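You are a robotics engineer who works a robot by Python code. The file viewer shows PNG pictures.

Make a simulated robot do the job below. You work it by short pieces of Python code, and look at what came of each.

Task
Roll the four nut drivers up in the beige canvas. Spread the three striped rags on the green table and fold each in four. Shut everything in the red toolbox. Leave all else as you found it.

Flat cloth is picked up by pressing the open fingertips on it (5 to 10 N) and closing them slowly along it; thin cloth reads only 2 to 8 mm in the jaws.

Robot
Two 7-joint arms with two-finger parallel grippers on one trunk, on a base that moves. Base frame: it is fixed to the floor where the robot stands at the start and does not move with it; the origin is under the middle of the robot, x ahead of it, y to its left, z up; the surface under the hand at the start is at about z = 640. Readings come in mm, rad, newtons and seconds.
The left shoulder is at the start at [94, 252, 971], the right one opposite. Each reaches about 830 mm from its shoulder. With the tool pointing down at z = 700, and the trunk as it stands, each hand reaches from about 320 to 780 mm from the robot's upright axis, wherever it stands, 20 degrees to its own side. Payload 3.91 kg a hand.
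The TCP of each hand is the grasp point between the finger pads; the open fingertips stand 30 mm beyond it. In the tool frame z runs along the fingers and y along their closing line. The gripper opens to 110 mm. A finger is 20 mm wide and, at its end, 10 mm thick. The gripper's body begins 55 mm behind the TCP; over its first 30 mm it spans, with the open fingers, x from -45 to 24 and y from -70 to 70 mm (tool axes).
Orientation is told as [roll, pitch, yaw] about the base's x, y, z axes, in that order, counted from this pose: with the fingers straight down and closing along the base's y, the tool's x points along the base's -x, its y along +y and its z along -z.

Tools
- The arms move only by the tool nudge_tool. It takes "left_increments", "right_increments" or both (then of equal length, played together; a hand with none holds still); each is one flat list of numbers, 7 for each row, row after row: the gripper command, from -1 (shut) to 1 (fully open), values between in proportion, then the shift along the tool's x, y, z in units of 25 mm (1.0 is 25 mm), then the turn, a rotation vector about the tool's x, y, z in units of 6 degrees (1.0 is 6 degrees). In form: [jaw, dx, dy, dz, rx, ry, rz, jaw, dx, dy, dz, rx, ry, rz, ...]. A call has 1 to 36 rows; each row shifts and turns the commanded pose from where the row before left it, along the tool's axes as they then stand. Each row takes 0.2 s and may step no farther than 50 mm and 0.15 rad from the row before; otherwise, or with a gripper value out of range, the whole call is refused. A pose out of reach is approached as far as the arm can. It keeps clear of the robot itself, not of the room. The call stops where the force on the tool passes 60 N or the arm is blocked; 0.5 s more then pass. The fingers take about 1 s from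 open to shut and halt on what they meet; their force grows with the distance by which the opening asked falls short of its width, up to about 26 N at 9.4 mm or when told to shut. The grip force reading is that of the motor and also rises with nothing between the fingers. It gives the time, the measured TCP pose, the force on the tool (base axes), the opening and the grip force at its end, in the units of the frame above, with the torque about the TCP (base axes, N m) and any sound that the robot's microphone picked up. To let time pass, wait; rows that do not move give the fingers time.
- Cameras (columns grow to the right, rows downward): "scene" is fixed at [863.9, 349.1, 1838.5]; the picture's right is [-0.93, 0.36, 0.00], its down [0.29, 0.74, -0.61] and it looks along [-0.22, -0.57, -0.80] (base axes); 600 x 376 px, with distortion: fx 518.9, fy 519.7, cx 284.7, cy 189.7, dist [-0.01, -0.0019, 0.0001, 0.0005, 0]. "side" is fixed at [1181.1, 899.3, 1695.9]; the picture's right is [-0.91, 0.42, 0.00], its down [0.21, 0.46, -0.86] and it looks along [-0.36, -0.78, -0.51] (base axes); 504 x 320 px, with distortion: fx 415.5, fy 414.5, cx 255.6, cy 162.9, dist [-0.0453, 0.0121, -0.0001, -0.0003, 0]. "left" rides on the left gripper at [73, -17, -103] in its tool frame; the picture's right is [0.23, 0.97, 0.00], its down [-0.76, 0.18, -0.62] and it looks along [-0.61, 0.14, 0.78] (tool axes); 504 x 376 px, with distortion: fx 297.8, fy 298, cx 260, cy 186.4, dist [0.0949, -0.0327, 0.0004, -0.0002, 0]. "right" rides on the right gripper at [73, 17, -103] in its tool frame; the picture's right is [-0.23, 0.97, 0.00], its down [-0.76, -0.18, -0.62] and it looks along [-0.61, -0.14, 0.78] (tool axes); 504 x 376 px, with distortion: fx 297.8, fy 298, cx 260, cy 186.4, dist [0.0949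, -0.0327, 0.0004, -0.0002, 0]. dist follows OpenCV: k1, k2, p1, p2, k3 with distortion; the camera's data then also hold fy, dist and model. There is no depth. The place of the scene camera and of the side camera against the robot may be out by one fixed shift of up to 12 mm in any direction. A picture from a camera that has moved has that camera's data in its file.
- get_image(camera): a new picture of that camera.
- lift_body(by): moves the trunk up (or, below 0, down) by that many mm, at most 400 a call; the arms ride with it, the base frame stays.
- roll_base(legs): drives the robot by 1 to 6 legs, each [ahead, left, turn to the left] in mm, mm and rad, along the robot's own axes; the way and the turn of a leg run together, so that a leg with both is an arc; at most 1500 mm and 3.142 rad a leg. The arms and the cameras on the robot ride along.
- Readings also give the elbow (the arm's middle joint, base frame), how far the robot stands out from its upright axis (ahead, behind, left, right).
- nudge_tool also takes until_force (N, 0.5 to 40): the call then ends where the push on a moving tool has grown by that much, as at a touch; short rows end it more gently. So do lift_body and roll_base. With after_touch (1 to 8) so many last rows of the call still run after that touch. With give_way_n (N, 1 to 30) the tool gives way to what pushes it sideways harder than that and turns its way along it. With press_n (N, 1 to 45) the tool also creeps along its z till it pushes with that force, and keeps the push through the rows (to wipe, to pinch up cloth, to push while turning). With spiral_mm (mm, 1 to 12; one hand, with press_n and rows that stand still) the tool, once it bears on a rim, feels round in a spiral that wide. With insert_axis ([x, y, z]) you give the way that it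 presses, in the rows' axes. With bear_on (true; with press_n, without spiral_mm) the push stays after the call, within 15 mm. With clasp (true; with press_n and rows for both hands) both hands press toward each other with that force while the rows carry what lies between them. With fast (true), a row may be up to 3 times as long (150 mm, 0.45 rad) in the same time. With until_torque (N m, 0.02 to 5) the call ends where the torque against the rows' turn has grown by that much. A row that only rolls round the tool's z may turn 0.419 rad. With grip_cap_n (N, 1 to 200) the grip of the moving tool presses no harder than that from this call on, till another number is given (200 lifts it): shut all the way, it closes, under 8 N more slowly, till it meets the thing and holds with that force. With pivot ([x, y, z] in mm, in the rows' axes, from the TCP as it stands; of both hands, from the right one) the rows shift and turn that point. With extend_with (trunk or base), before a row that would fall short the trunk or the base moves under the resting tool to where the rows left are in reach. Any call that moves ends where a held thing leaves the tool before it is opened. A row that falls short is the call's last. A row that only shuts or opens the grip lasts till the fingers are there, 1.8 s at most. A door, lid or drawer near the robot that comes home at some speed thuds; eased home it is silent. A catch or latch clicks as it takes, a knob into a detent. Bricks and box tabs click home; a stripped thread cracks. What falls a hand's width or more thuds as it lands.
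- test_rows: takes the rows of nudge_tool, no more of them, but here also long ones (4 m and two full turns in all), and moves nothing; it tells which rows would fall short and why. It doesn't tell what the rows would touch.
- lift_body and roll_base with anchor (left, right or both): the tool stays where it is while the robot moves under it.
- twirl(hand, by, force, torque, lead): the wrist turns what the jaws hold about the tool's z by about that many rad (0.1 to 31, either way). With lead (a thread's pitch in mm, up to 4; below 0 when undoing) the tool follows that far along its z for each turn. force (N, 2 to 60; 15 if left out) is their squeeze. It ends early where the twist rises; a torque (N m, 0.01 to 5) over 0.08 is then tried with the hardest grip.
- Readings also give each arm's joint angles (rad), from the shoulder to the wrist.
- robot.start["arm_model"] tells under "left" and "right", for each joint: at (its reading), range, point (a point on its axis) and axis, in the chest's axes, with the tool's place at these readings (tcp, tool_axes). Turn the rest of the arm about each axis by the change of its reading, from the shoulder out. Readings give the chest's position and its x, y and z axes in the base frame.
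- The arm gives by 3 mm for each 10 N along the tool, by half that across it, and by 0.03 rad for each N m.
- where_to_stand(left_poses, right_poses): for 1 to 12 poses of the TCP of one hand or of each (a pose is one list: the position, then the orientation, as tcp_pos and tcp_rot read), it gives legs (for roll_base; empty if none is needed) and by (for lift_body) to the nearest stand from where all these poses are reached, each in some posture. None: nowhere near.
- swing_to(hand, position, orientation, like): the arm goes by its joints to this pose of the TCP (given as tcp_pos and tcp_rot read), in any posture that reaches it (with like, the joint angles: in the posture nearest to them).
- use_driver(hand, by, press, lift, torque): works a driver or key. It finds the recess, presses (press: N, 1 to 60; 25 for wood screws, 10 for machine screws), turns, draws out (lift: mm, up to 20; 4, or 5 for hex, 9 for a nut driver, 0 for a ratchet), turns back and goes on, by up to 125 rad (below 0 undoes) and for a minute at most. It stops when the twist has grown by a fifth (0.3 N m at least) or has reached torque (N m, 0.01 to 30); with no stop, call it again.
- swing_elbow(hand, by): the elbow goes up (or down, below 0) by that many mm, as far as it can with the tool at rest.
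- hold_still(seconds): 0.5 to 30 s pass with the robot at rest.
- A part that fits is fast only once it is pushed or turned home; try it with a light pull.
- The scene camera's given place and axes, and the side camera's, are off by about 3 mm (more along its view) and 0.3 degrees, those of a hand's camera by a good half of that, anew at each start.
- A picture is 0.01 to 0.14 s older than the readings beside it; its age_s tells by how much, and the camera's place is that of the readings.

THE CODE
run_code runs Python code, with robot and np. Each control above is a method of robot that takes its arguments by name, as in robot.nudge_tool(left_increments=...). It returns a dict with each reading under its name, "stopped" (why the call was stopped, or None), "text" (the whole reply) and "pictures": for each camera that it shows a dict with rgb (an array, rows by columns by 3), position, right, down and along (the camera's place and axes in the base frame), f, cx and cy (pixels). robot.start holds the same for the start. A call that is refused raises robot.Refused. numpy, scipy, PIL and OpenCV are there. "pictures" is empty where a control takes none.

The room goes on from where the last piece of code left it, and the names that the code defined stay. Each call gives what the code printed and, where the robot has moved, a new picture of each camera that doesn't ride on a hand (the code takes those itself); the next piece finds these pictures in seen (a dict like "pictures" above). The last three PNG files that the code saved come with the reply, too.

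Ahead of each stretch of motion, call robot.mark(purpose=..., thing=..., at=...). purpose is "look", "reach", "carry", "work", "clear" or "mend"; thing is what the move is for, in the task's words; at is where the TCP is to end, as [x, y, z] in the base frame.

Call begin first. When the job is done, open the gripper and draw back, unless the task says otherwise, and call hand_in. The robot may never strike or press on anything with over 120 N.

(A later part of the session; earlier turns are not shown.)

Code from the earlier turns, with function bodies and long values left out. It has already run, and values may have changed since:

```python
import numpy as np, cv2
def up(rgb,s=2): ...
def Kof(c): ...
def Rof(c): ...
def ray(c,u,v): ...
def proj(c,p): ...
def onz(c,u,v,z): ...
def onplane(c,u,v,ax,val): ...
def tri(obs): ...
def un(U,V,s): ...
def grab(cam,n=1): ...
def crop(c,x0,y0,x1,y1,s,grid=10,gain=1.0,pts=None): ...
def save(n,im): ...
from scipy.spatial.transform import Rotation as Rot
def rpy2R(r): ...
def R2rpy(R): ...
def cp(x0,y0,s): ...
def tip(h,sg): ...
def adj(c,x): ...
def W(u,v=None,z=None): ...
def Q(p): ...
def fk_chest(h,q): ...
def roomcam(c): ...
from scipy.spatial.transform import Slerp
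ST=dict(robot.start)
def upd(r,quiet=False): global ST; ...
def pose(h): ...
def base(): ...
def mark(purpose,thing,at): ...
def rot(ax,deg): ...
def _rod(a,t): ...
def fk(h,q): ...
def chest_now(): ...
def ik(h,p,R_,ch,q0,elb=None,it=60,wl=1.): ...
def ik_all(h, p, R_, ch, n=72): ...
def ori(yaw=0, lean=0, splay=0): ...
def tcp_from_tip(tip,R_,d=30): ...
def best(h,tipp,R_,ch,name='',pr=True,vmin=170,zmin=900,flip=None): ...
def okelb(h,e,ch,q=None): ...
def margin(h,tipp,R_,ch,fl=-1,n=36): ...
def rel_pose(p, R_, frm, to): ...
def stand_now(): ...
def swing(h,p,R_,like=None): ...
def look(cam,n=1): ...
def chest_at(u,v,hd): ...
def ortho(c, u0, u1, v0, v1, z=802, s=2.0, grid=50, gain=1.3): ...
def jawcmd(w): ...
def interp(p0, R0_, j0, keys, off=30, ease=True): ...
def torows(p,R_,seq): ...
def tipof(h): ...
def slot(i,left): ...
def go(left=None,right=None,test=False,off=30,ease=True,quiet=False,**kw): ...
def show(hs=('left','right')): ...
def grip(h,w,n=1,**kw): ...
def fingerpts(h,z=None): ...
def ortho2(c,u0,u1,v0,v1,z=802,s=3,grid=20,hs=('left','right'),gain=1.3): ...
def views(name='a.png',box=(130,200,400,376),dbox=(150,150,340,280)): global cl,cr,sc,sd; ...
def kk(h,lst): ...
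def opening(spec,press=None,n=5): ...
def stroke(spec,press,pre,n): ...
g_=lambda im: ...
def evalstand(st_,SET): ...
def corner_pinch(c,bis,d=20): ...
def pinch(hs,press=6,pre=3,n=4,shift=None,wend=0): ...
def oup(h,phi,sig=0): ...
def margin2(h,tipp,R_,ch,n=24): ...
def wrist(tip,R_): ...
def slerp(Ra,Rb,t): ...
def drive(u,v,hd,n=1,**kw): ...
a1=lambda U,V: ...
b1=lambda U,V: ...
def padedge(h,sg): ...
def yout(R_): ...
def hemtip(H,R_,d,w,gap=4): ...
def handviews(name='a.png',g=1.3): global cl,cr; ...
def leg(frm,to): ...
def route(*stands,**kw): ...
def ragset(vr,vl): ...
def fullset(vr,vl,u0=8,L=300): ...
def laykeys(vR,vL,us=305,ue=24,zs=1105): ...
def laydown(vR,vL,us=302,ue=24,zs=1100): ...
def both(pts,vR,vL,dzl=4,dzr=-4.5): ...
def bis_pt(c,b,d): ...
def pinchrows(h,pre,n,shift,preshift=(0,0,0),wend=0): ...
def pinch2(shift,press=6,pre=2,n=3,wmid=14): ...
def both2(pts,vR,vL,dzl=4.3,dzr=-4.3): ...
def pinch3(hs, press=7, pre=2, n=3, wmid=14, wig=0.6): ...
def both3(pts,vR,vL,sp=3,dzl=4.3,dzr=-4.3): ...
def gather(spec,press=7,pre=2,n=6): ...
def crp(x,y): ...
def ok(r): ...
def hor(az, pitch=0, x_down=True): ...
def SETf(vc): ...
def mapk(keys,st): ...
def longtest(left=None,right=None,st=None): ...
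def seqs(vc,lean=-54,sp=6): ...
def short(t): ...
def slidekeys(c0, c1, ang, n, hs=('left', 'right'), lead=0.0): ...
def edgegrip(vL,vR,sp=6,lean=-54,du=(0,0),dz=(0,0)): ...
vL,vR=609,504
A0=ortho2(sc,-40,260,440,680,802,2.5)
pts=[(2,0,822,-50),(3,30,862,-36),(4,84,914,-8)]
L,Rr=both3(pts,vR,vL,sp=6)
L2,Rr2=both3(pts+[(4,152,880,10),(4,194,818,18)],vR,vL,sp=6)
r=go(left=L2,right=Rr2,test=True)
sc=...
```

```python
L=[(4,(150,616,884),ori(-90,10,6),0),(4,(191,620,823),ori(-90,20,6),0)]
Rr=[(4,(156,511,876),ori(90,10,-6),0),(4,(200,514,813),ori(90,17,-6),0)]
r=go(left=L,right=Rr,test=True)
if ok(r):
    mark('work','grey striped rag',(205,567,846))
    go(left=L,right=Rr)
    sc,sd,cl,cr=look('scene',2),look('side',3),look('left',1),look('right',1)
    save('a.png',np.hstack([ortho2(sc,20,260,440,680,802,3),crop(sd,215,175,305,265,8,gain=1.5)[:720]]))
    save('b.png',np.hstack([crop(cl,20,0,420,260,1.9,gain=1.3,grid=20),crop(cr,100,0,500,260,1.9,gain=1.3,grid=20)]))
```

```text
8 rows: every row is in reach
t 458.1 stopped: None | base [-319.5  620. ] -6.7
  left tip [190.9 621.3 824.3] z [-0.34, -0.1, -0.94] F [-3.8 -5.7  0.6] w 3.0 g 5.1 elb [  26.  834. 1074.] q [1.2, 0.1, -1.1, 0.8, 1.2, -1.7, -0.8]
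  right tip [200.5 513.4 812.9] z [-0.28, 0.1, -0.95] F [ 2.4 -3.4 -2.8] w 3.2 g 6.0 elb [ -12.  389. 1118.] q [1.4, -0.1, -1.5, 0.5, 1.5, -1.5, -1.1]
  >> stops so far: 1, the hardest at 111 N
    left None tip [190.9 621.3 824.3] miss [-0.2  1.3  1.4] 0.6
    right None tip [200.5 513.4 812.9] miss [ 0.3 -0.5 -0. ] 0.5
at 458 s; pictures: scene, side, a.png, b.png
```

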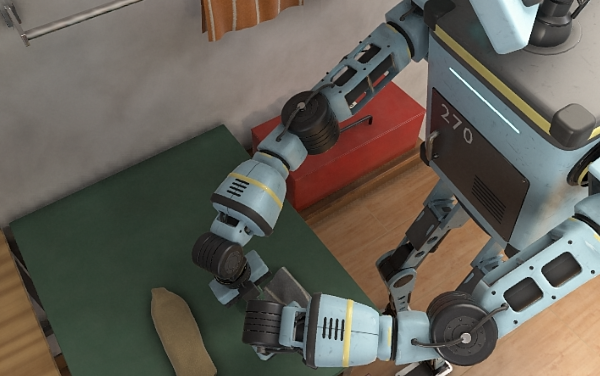

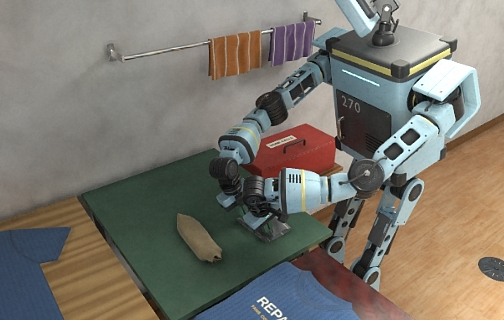

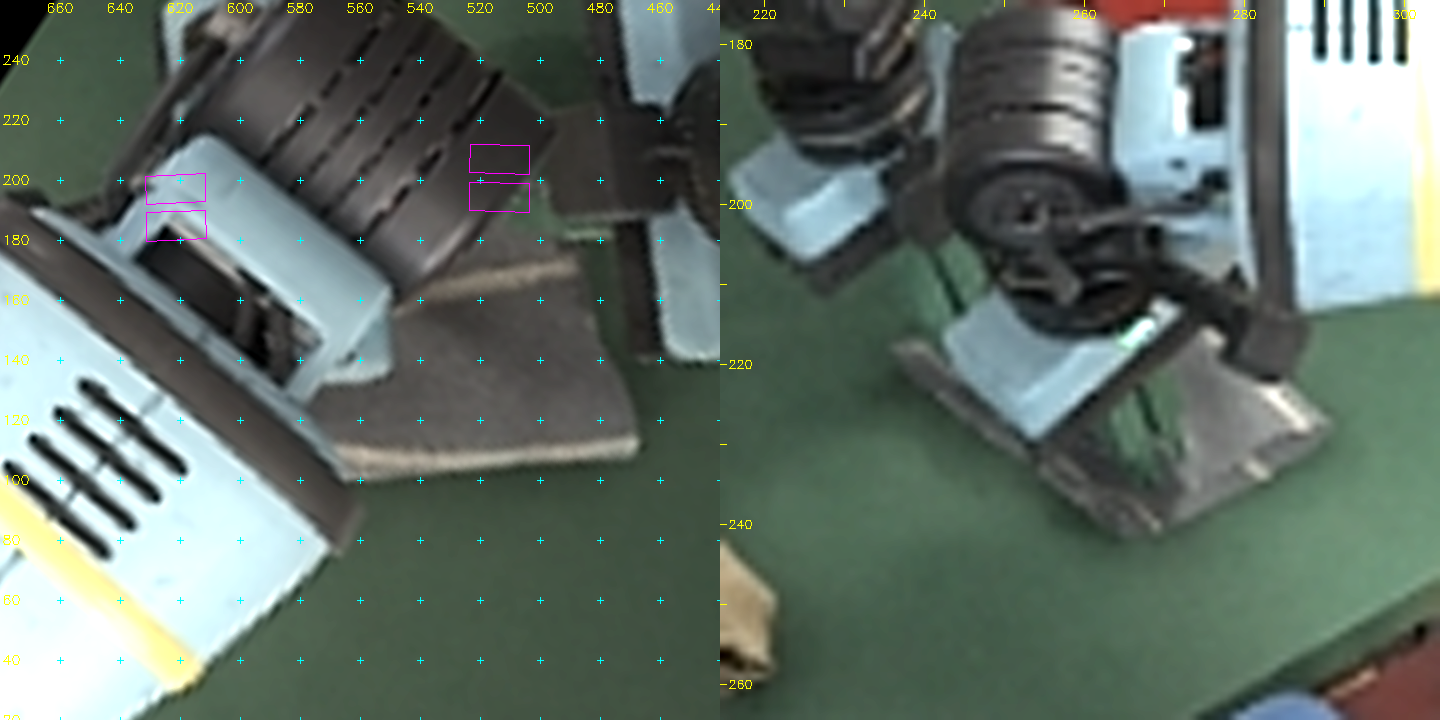

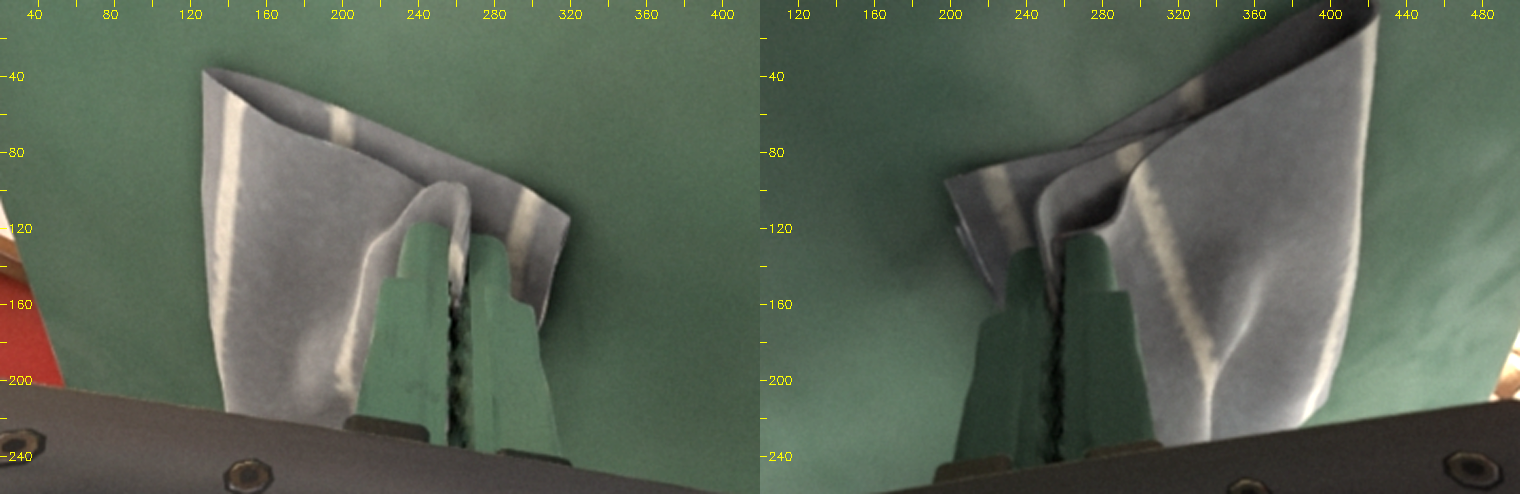

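```python
L=[(3,(205,621,822),ori(-90,19,6),30),(3,(208,628,872),ori(-90,5,6),44)]
Rr=[(3,(215,513,812),ori(90,12,-6),30),(3,(216,500,864),ori(90,2,-6),44)]
r=go(left=L,right=Rr,test=True)
if ok(r):
    mark('clear','grey striped rag',(212,565,898))
    go(left=L,right=Rr)
    sc,sd,cl,cr=look('scene',2),look('side',3),look('left',1),look('right',1)
    save('a.png',np.hstack([ortho2(sc,20,260,440,680,802,3),crop(sd,215,175,305,265,8,gain=1.5)[:720]]))
    save('b.png',np.hstack([crop(cl,20,0,420,260,1.9,gain=1.3,grid=20),crop(cr,100,0,500,260,1.9,gain=1.3,grid=20)]))
```

```text
6 rows: every row is in reach
t 459.9 stopped: None | base [-319.4  619.9] -6.7
  left tip [208.4 628.4 871.6] z [-0.09, -0.1, -0.99] F [-3.8 -5.3  0.3] w 44.5 g 0.1 elb [  29.  887. 1077.] q [1.2, 0.2, -1.1, 1.2, 1.1, -1.6, -0.6]
  right tip [216.  500.3 864.4] z [-0.04, 0.11, -0.99] F [ 2.3 -3.7 -2.7] w 43.7 g 0.1 elb [ -13.  288. 1143.] q [1.5, 0.2, -1.6, 1.1, 1.4, -1.4, -0.8]
  >> stops so far: 1, the hardest at 111 N
    left None tip [208.4 628.4 871.6] miss [ 0.4  0.4 -0.4] 0.3
    right None tip [216.  500.3 864.4] miss [0.1 0.3 0.4] 0.3
at 460 s; pictures: scene, side, a.png, b.png
```

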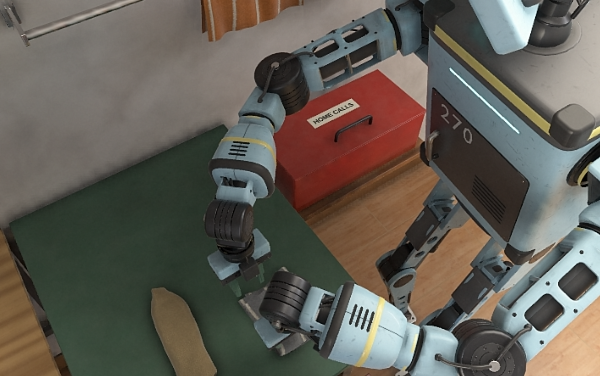

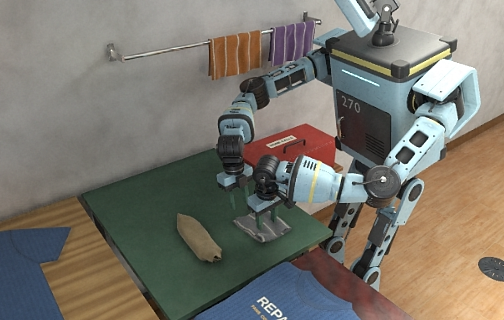

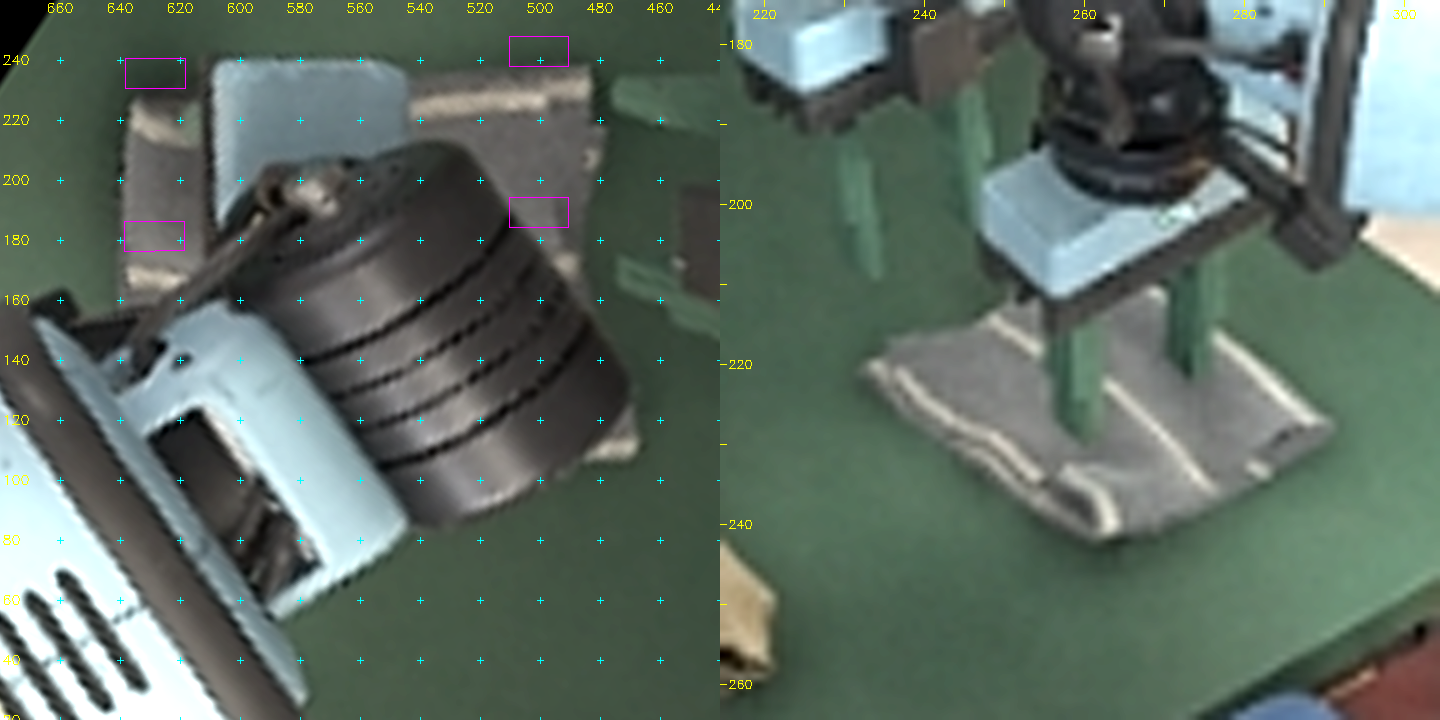

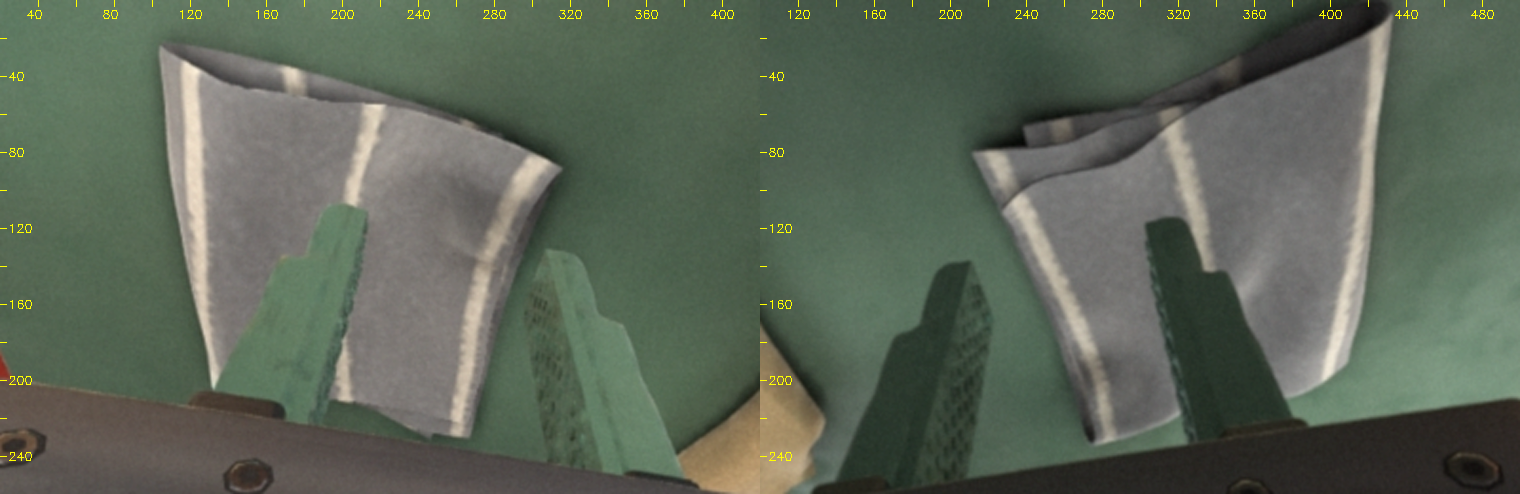

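```python
sc,sd=look('scene',3),look('side',3)
save('a.png',np.hstack([crop(sc,190,0,320,60,7,gain=1.4),np.pad(crop(sd,200,10,325,85,5,gain=1.4),((0,45),(0,0),(0,0)))]))
def railset(uL,uR,sg=10):
    S=[]
    for h,u,s in(('left',uL,-sg),('right',uR,sg)):
        S+=[(h,(u,165,1118),oup(h,62,s)),(h,(u,92,1178),oup(h,62,s)),(h,(u,215,1205),oup(h,36,s))]
    return S
res=[]
for bu in(-220,-260,-300,-350,-400):
  for bv in(540,580,620,660,700):
    for hd in(-50,-60,-70,-80,-90):
        ch=chest_at(bu,bv,hd)
        m=[margin2(h,np.array(p,float),R_,ch)[1] for h,p,R_ in railset(38,-178)]
        res.append((round(min(m),2),(bu,bv,hd),np.round(m,2).tolist()))
for x in sorted(res,key=lambda a:-a[0])[:14]: print(x)
print(oup('left',62,-10).round(2).tolist())
```

```text
(np.float64(0.51), (-350, 660, -70), [0.59, 0.66, 0.56, 0.51, 0.54, 0.51])
(np.float64(0.5), (-300, 700, -70), [0.62, 0.5, 0.62, 0.59, 0.65, 0.54])
(np.float64(0.46), (-300, 660, -70), [0.65, 0.72, 0.48, 0.59, 0.68, 0.46])
(np.float64(0.46), (-350, 620, -60), [0.58, 0.61, 0.59, 0.63, 0.69, 0.46])
(np.float64(0.46), (-400, 620, -60), [0.56, 0.48, 0.7, 0.52, 0.61, 0.46])
(np.float64(0.44), (-350, 620, -70), [0.61, 0.71, 0.44, 0.52, 0.55, 0.47])
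(np.float64(0.43), (-350, 580, -60), [0.6, 0.63, 0.47, 0.61, 0.68, 0.43])
(np.float64(0.42), (-260, 700, -70), [0.65, 0.53, 0.58, 0.69, 0.7, 0.42])
(np.float64(0.42), (-260, 700, -80), [0.63, 0.71, 0.42, 0.55, 0.55, 0.55])
(np.float64(0.42), (-300, 700, -80), [0.59, 0.67, 0.46, 0.45, 0.42, 0.55])
(np.float64(0.41), (-400, 580, -60), [0.59, 0.64, 0.58, 0.52, 0.61, 0.41])
(np.float64(0.4), (-400, 540, -50), [0.51, 0.6, 0.63, 0.59, 0.69, 0.4])
(np.float64(0.39), (-220, 700, -80), [0.66, 0.74, 0.39, 0.66, 0.64, 0.45])
(np.float64(0.37), (-400, 660, -70), [0.53, 0.58, 0.66, 0.37, 0.39, 0.41])
[[0.98, 0.0, -0.17], [-0.08, 0.88, -0.46], [0.15, 0.47, 0.87]]
at 460 s; pictures: a.png
```

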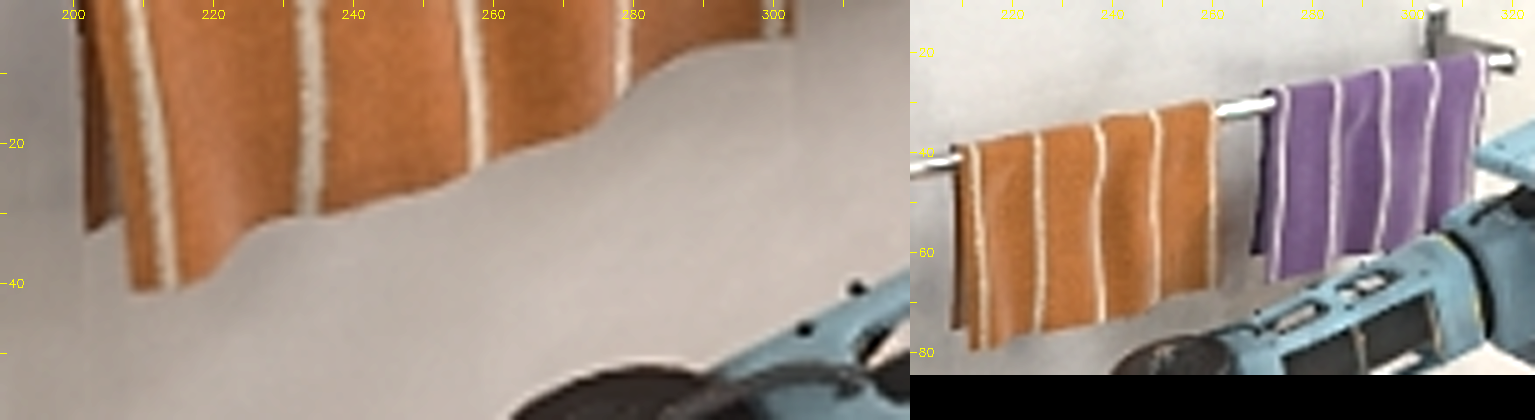

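```python
print('front +u',tri([(sc,208,41),(sd,211.5,79.5)]),'back',tri([(sc,202,33),(sd,208,75.5)]))
print('front -u',tri([(sc,303,5),(sd,261,67)]))
STR=(-335,655,-70)
preL=rel_pose(np.array([38,215,1095.]),oup('left',55,-10),stand_now(),STR); preR=rel_pose(np.array([-178,215,1095.]),oup('right',55,10),stand_now(),STR)
print(preL[0],preL[1][:,2],preR[0],preR[1][:,2])
ch=chest_now()
for p,R_ in(((168,522,801),ori(90,0,0)),((245,251,801),ori(90,0,0)),((245,251,801),ori(90,0,6)),((90,251,801),ori(90,0,0))):
    s=[a for a in ik_all('right',tcp_from_tip(np.array(p,float),R_),R_,ch,36) if a[0][5]<0 and abs(a[0][2])<1.9]
    print(p,[(round(a[1],2),a[2].round(0).tolist()) for a in sorted(s,key=lambda a:-a[1])[:3]])
print(short(longtest(right=[(1,(168,522,812),ori(90,0,0),76),(1,(168,522,801),ori(90,0,0),76),(1,(200,380,801),ori(90,0,0),76),(1,(245,251,801),ori(90,0,0),76),(1,(240,255,860),ori(90,0,0),76)])))
```

```text
front +u (array([  50. ,   96.6, 1158.4]), [0.3, 0.3]) back (array([  54.5,   80.6, 1170.8]), [0.2, 0.2])
front -u (array([-185.7,  107.4, 1164. ]), [1.5, 1.5])
[ 241.2  755.9 1095. ] [ 0.4 -0.4  0.8] [ 144.3  562.9 1095. ] [ 0.6 -0.1  0.8]
(168, 522, 801) [(np.float64(0.6), [-27.0, 296.0, 1100.0]), (np.float64(0.59), [-16.0, 297.0, 1125.0]), (np.float64(0.57), [-39.0, 299.0, 1075.0])]
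(245, 251, 801) [(np.float64(0.7), [-37.0, 223.0, 1144.0]), (np.float64(0.7), [-42.0, 222.0, 1131.0]), (np.float64(0.7), [-47.0, 223.0, 1116.0])]
(245, 251, 801) [(np.float64(0.74), [-35.0, 228.0, 1142.0]), (np.float64(0.74), [-41.0, 227.0, 1127.0]), (np.float64(0.69), [-46.0, 229.0, 1112.0])]
(90, 251, 801) [(np.float64(0.81), [-149.0, 98.0, 1142.0]), (np.float64(0.69), [-166.0, 102.0, 1109.0]), (np.float64(0.57), [-180.0, 112.0, 1076.0])]
every row is in reach
at 460 s; pictures: scene, side
```

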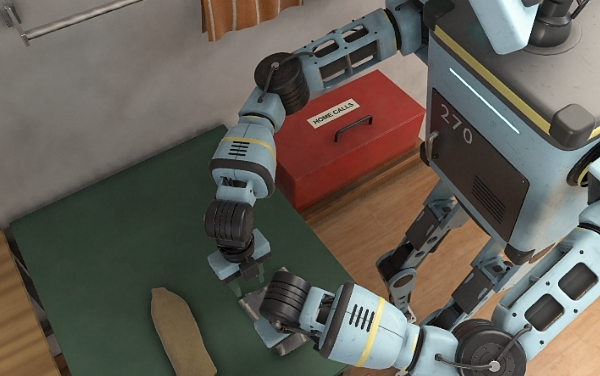

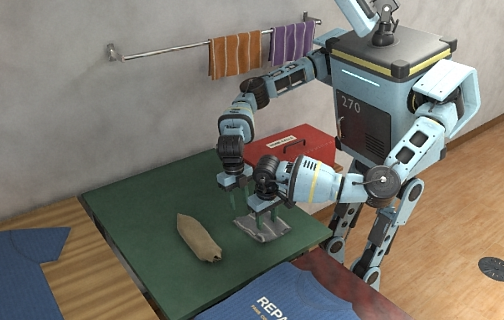

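```python
mark('reach','grey striped rag',(168,524,836))
L=[(3,(208,665,905),ori(-90,-12,6),44),(3,(212,700,945),ori(-90,-32,10),42)]
Rr=[(3,(178,518,848),ori(90,0,-1),72),(3,(170,524,806),ori(90,0,0),76)]
go(left=L,right=Rr)
F0=np.array(ST['right_wrist_force'])
r=grip('right',76,4,press_n=2.5); print(np.array(ST['right_wrist_force'])-F0)
sc,sd,cr=look('scene',2),look('side',3),look('right',1)
save('a.png',np.hstack([ortho2(sc,20,260,440,680,802,3),crop(sd,215,175,305,265,8,gain=1.5)[:720]]))
```

```text
t 461.6 stopped: None | base [-319.5  620. ] -6.7
  left tip [212.1 700.2 944.7] z [0.52, -0.17, -0.83] F [-3.4 -4.6 -0.2] w 41.4 g 0.0 elb [ -14. 1021. 1075.] q [1.1, 0.7, -1.1, 2.0, 0.6, -1.4, -0.4]
  right tip [169.8 523.9 805.6] z [-0.0, -0.0, -1.0] F [ 2.3 -3.4 -2.4] w 74.9 g 0.0 elb [ -21.  299. 1114.] q [1.4, 0.2, -1.7, 1.2, 1.3, -1.3, -0.6]
  >> stops so far: 1, the hardest at 111 N
    left None tip [212.1 700.2 944.7] miss [ 0.1  0.2 -0.4] 0.2
    right None tip [169.8 523.9 805.6] miss [-0.1 -0.1 -0.4] 0.3
t 462.8 stopped: None | base [-319.5  620. ] -6.7
  right tip [170.8 524.  800.6] z [-0.0, 0.0, -1.0] F [ 2.4 -3.1  2.8] w 74.4 g 0.0 elb [ -21.  301. 1112.] q [1.4, 0.2, -1.7, 1.2, 1.3, -1.3, -0.6]
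  >> stops so far: 1, the hardest at 111 N
[0.  0.3 5.2]
at 463 s; pictures: scene, side, a.png
```

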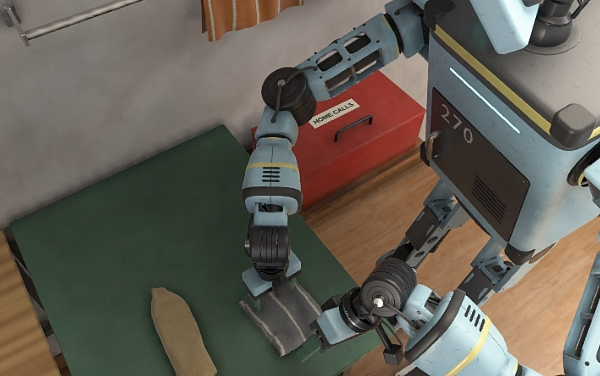

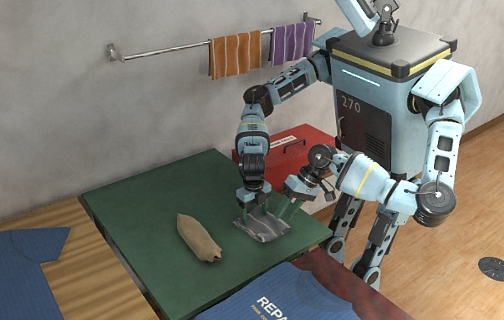

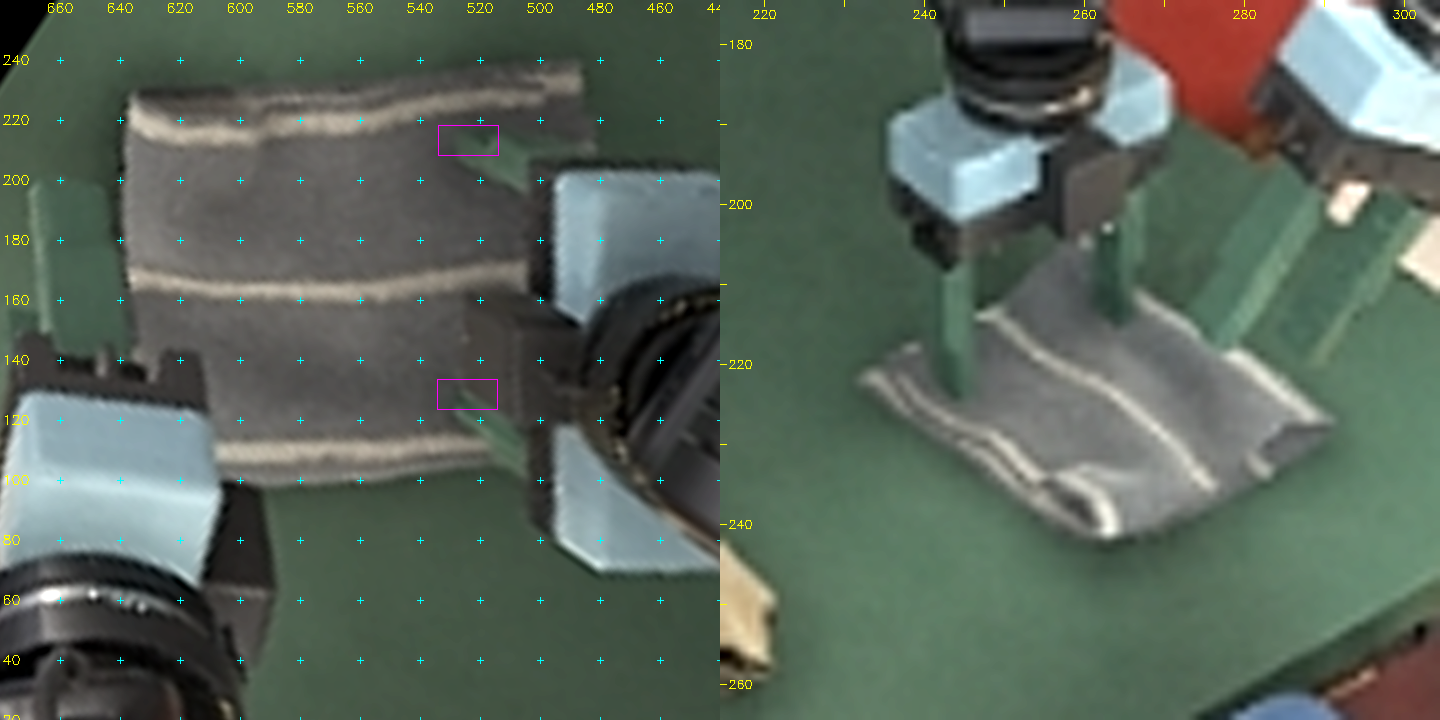

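```python
mark('carry','grey striped rag',(247,254,831))
t=tipof('right')
r=go(right=[(13,(247,254,t[2]),None,None)],press_n=2.5)
sc,sd,cr=look('scene',2),look('side',3),look('right',1)
save('a.png',np.hstack([ortho2(sc,120,360,160,440,802,3),crop(sd,160,140,250,230,8,gain=1.5)[:720]]))
```

```text
t 465.9 stopped: None | base [-319.5  620. ] -6.7
  right tip [247.  255.3 800.1] z [-0.0, -0.0, -1.0] F [ 1.3 -1.5  3.1] w 74.6 g 0.0 elb [ -43.  230. 1120.] q [1.4, 0.4, -1.5, 0.7, 1.4, -1.3, -1.4]
  >> stops so far: 1, the hardest at 111 N
    right None tip [247.  255.3 800.1] miss [-0.   1.3 -0.5] 0.2
at 466 s; pictures: scene, side, a.png
```

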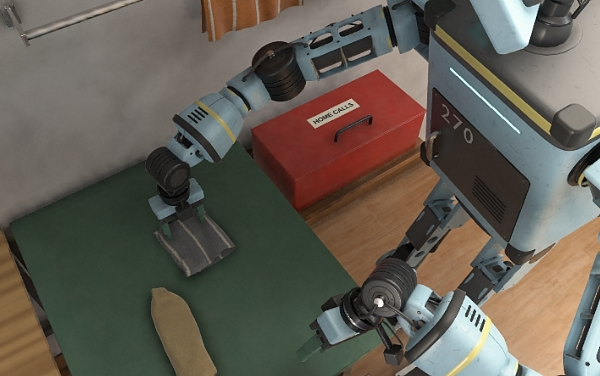

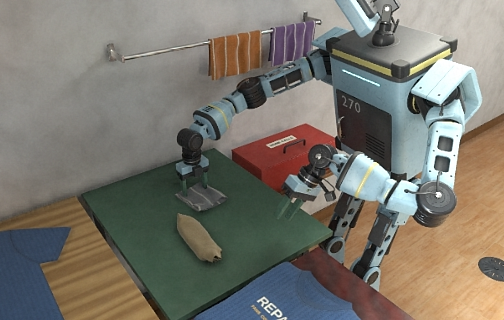

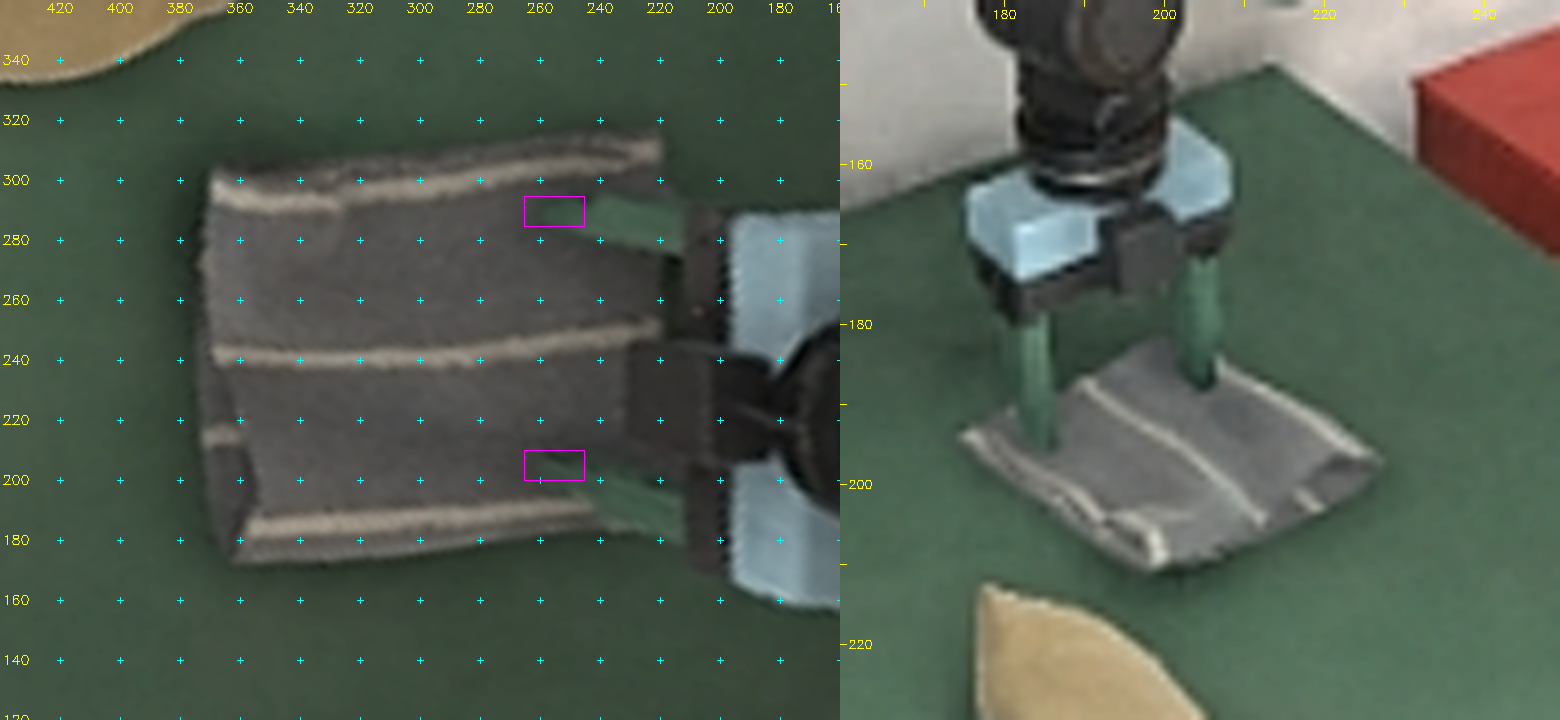

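```python
def slp(Ra,Rb,t): return Slerp([0,1],Rot.from_matrix([Ra,Rb]))(t).as_matrix()
t=tipof('right'); tl=tipof('left'); Rl=pose('left')[1]
Rr=[(2,t+[0,3,35],None,72),(9,(255,400,975),ori(90,-66,-12),55),(10,preR[0],preR[1],40)]
L=[(2,tl+[8,4,14],slp(Rl,ori(-90,-88,20),.15),42),(9,(275,735,1035),ori(-90,-88,20),40),(10,preL[0],preL[1],40)]
r=go(left=L,right=Rr,test=True)
if ok(r):
    mark('reach','orange striped rag',(-70,232,1070))
    go(left=L,right=Rr)
```

```text
21 rows: every row is in reach
t 470.6 stopped: None | base [-319.4  619.9] -6.7
  left tip [ 241.1  755.2 1095. ] z [0.43, -0.41, 0.8] F [-0.7 -0.8  0.4] w 41.4 g 0.1 elb [ -76. 1034. 1016.] q [0.8, 0.7, -1.1, 1.4, -2.3, -1.2, 1.3]
  right tip [ 143.3  561.6 1092.1] z [0.58, -0.09, 0.81] F [-0.1 -0.5 -0.4] w 41.6 g 0.1 elb [-119.  312.  978.] q [0.9, 0.2, -1.4, 1.5, -1.8, -1.5, 0.0]
  >> stops so far: 1, the hardest at 111 N
    left None tip [ 241.1  755.2 1095. ] miss [-0.2 -0.7  0.1] 0.3
    right None tip [ 143.3  561.6 1092.1] miss [-0.9 -1.4 -3. ] 0.3
at 471 s; pictures: scene, side
```

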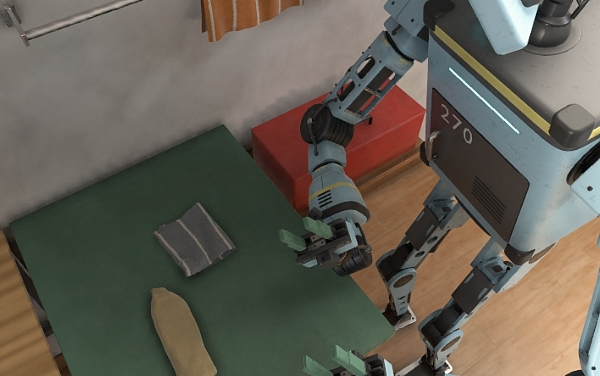

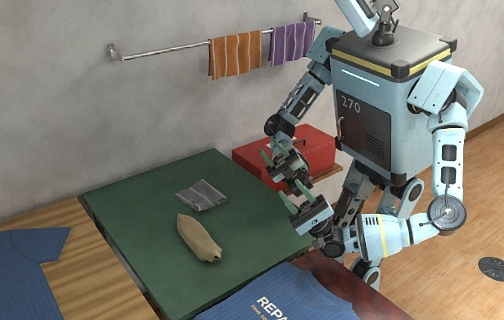

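```python
drive(*STR)
cl0,cr0=look('left',2),look('right',2)
L=[(4,(40,162,1116),oup('left',62,-4),40)]; Rr=[(4,(-176,168,1116),oup('right',62,4),40)]
r=go(left=L,right=Rr,test=True)
if ok(r):
    go(left=L,right=Rr)
cl,cr,sc,sd=look('left',2),look('right',2),look('scene',2),look('side',2)
save('a.png',np.vstack([np.hstack([crop(cl0,60,0,460,260,2,gain=1.2,grid=20),crop(cr0,60,0,460,260,2,gain=1.2,grid=20)]),np.hstack([crop(cl,60,0,460,260,2,gain=1.2,grid=20),crop(cr,60,0,460,260,2,gain=1.2,grid=20)])]))
```

```text
t 473.8 stopped: None | base [-332.2  657.2] -71.1
  left tip [  32.3  212.  1095.5] z [-0.18, -0.57, 0.8] F [-0.7 -0.2  0.1] w 41.4 g 0.0 elb [ 146.  620. 1016.] q [0.8, 0.7, -1.1, 1.4, -2.2, -1.2, 1.3]
  right tip [-184.9  215.7 1091.7] z [0.17, -0.57, 0.81] F [-0.4  0.3 -0.7] w 41.6 g 0.0 elb [-523.  344.  978.] q [0.9, 0.2, -1.4, 1.5, -1.8, -1.5, 0.0]
  >> stops so far: 1, the hardest at 111 N
4 rows: every row is in reach
t 475.0 stopped: None | base [-332.1  657.2] -71.1
  left tip [  41.   162.5 1116. ] z [-0.07, -0.47, 0.88] F [-0.5 -0.3  0.5] w 41.4 g 0.0 elb [ 103.  557. 1012.] q [0.9, 0.5, -1.0, 1.2, -2.3, -1.3, 1.4]
  right tip [-175.   168.9 1116. ] z [0.07, -0.47, 0.88] F [-0.1  0.4 -0.3] w 41.6 g 0.1 elb [-483.  329. 1001.] q [1.0, 0.1, -1.4, 1.2, -1.9, -1.6, 0.2]
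  >> stops so far: 1, the hardest at 111 N
    left None tip [  41.   162.5 1116. ] miss [1.  0.5 0. ] 0.1
    right None tip [-175.   168.9 1116. ] miss [1.1 0.9 0. ] 0.1
at 475 s; pictures: scene, side, a.png
```

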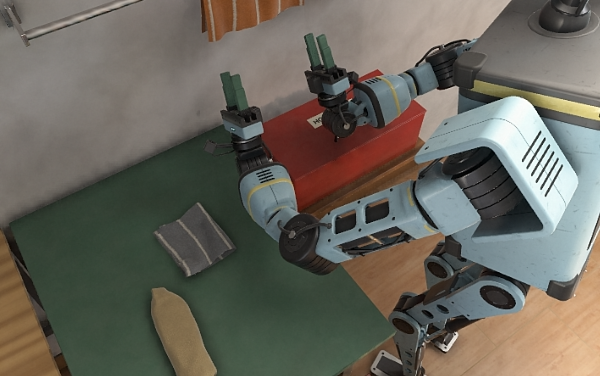

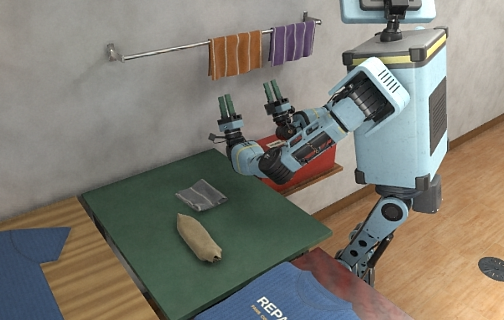

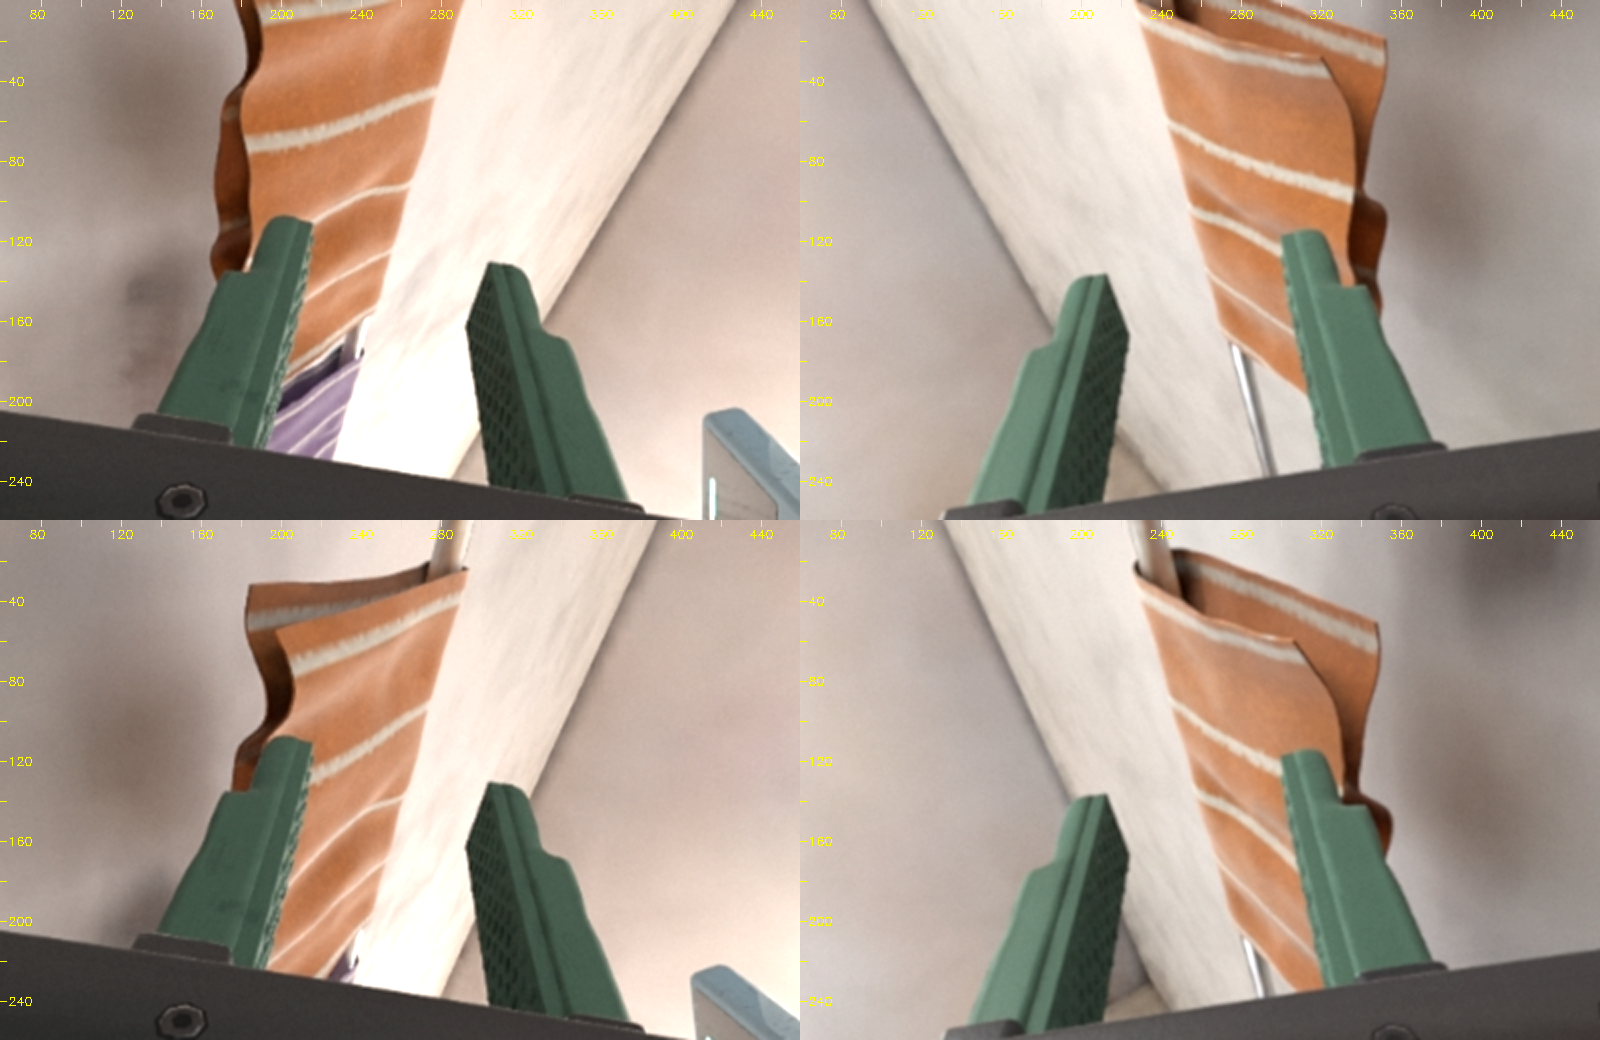

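```python
save('a.png',np.hstack([crop(sc,190,0,320,60,7,gain=1.4),np.pad(crop(sd,200,10,325,85,5,gain=1.4),((0,45),(0,0),(0,0)))]))
print('L front',tri([(sc,208,41),(sd,211.5,79.5),(cl,197.5,54.5)]),tri([(sc,208,41),(cl,197.5,54.5)]),tri([(sd,211.5,79.5),(cl,197.5,54.5)]))
print('L back',tri([(sc,202,33),(sd,208,75.5),(cl,184,32)]))
print('R front',tri([(cr0,320,28),(cr,307,59.5)]),tri([(sc,303,5),(cr,307,59.5)]),tri([(sd,261,67),(cr,307,59.5)]))
print('R back',tri([(cr0,352,18),(cr,347,50.5)]))
```

```text
L front (array([  47.8,   92.3, 1155.8]), [0.9, 0.9, 0.3]) (array([  48.2,   92.4, 1155.1]), [0.3, 0.3]) (array([  47.1,   91.8, 1156.3]), [0.3, 0.3])
L back (array([  51.5,   73.5, 1166.8]), [1.3, 1.7, 1.2])
R front (array([-177.7,  105.3, 1163.1]), [0.4, 0.4]) (array([-183. ,  108. , 1162.1]), [4.2, 4.2]) (array([-180.9,  107.2, 1163.3]), [3.0, 3.0])
R back (array([-174.7,   79.2, 1156. ]), [0.2, 0.2])
at 475 s; pictures: a.png
```

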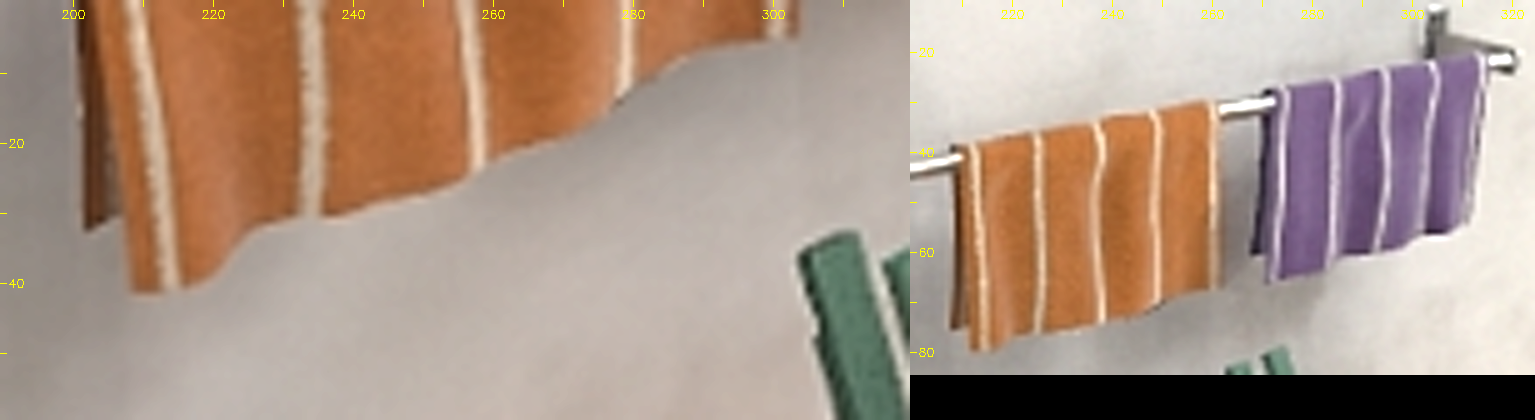

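```python
print('LF',[onz(cl,x,y,1156).round(0)[:2].tolist() for x,y in[(197.5,54.5),(204,70),(206,85),(203,97),(196,107)]])
print('LB',[onz(cl,x,y,1166).round(0)[:2].tolist() for x,y in[(184,32),(182,50),(187,70),(193,88),(191,100),(180,114)]])
print('RF',[onz(cr,x,y,1163).round(0)[:2].tolist() for x,y in[(307,59.5),(316,72),(323,86),(328,100),(330,115)]])
print('RB',[onz(cr,x,y,1157).round(0)[:2].tolist() for x,y in[(347,50.5),(349,66),(346,85),(342,105),(339,120)]])
```

```text
LF [[47.0, 92.0], [40.0, 98.0], [31.0, 100.0], [22.0, 99.0], [12.0, 94.0]]
LB [[53.0, 73.0], [41.0, 72.0], [29.0, 77.0], [18.0, 83.0], [8.0, 82.0], [-8.0, 73.0]]
RF [[-178.0, 105.0], [-168.0, 99.0], [-156.0, 95.0], [-143.0, 92.0], [-131.0, 91.0]]
RB [[-174.0, 78.0], [-164.0, 77.0], [-152.0, 80.0], [-138.0, 84.0], [-127.0, 87.0]]
at 475 s; pictures: none, as the robot has not moved
```

```python
RL,RR=oup('left',62,-4),oup('right',62,4)
HL,HR=(36,95,1156),(-169,96,1163)
L=[(4,hemtip(HL,RL,-9,30),RL,30)]; Rr=[(4,hemtip(HR,RR,-9,30),RR,30)]
print(L[0][1],Rr[0][1])
r=go(left=L+[(2,hemtip(HL,RL,20,30),RL,30)],right=Rr+[(2,hemtip(HR,RR,20,30),RR,30)],test=True)
if ok(r):
    mark('reach','orange striped rag',(-66,112,1130))
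    go(left=L,right=Rr)
    cl1,cr1=cl,cr
    handviews('a.png',1.2)
    save('a.png',np.hstack([crop(cl,130,40,370,240,3.2,gain=1.2),crop(cr,150,40,390,240,3.2,gain=1.2)]))
```

```text
[  36.6  108.9 1153.2] [-169.6  109.9 1160.2]
6 rows: every row is in reach
t 476.3 stopped: None | base [-332.1  657.2] -71.1
  left tip [  36.1  109.  1153.7] z [-0.07, -0.47, 0.88] F [-0.6 -0.3  0.3] w 29.4 g 0.1 elb [  82.  510. 1034.] q [1.1, 0.4, -1.0, 1.0, -2.2, -1.3, 1.4]
  right tip [-169.9  109.2 1160.4] z [0.07, -0.47, 0.88] F [-0.4  0.5 -0.1] w 29.6 g 0.1 elb [-473.  306. 1029.] q [1.1, 0.1, -1.3, 1.1, -1.8, -1.5, 0.3]
  >> stops so far: 1, the hardest at 111 N
    left None tip [  36.1  109.  1153.7] miss [-0.7  0.1  0.5] 0.4
    right None tip [-169.9  109.2 1160.4] miss [-0.3 -0.7  0.2] 0.1
at 476 s; pictures: scene, side, a.png
```

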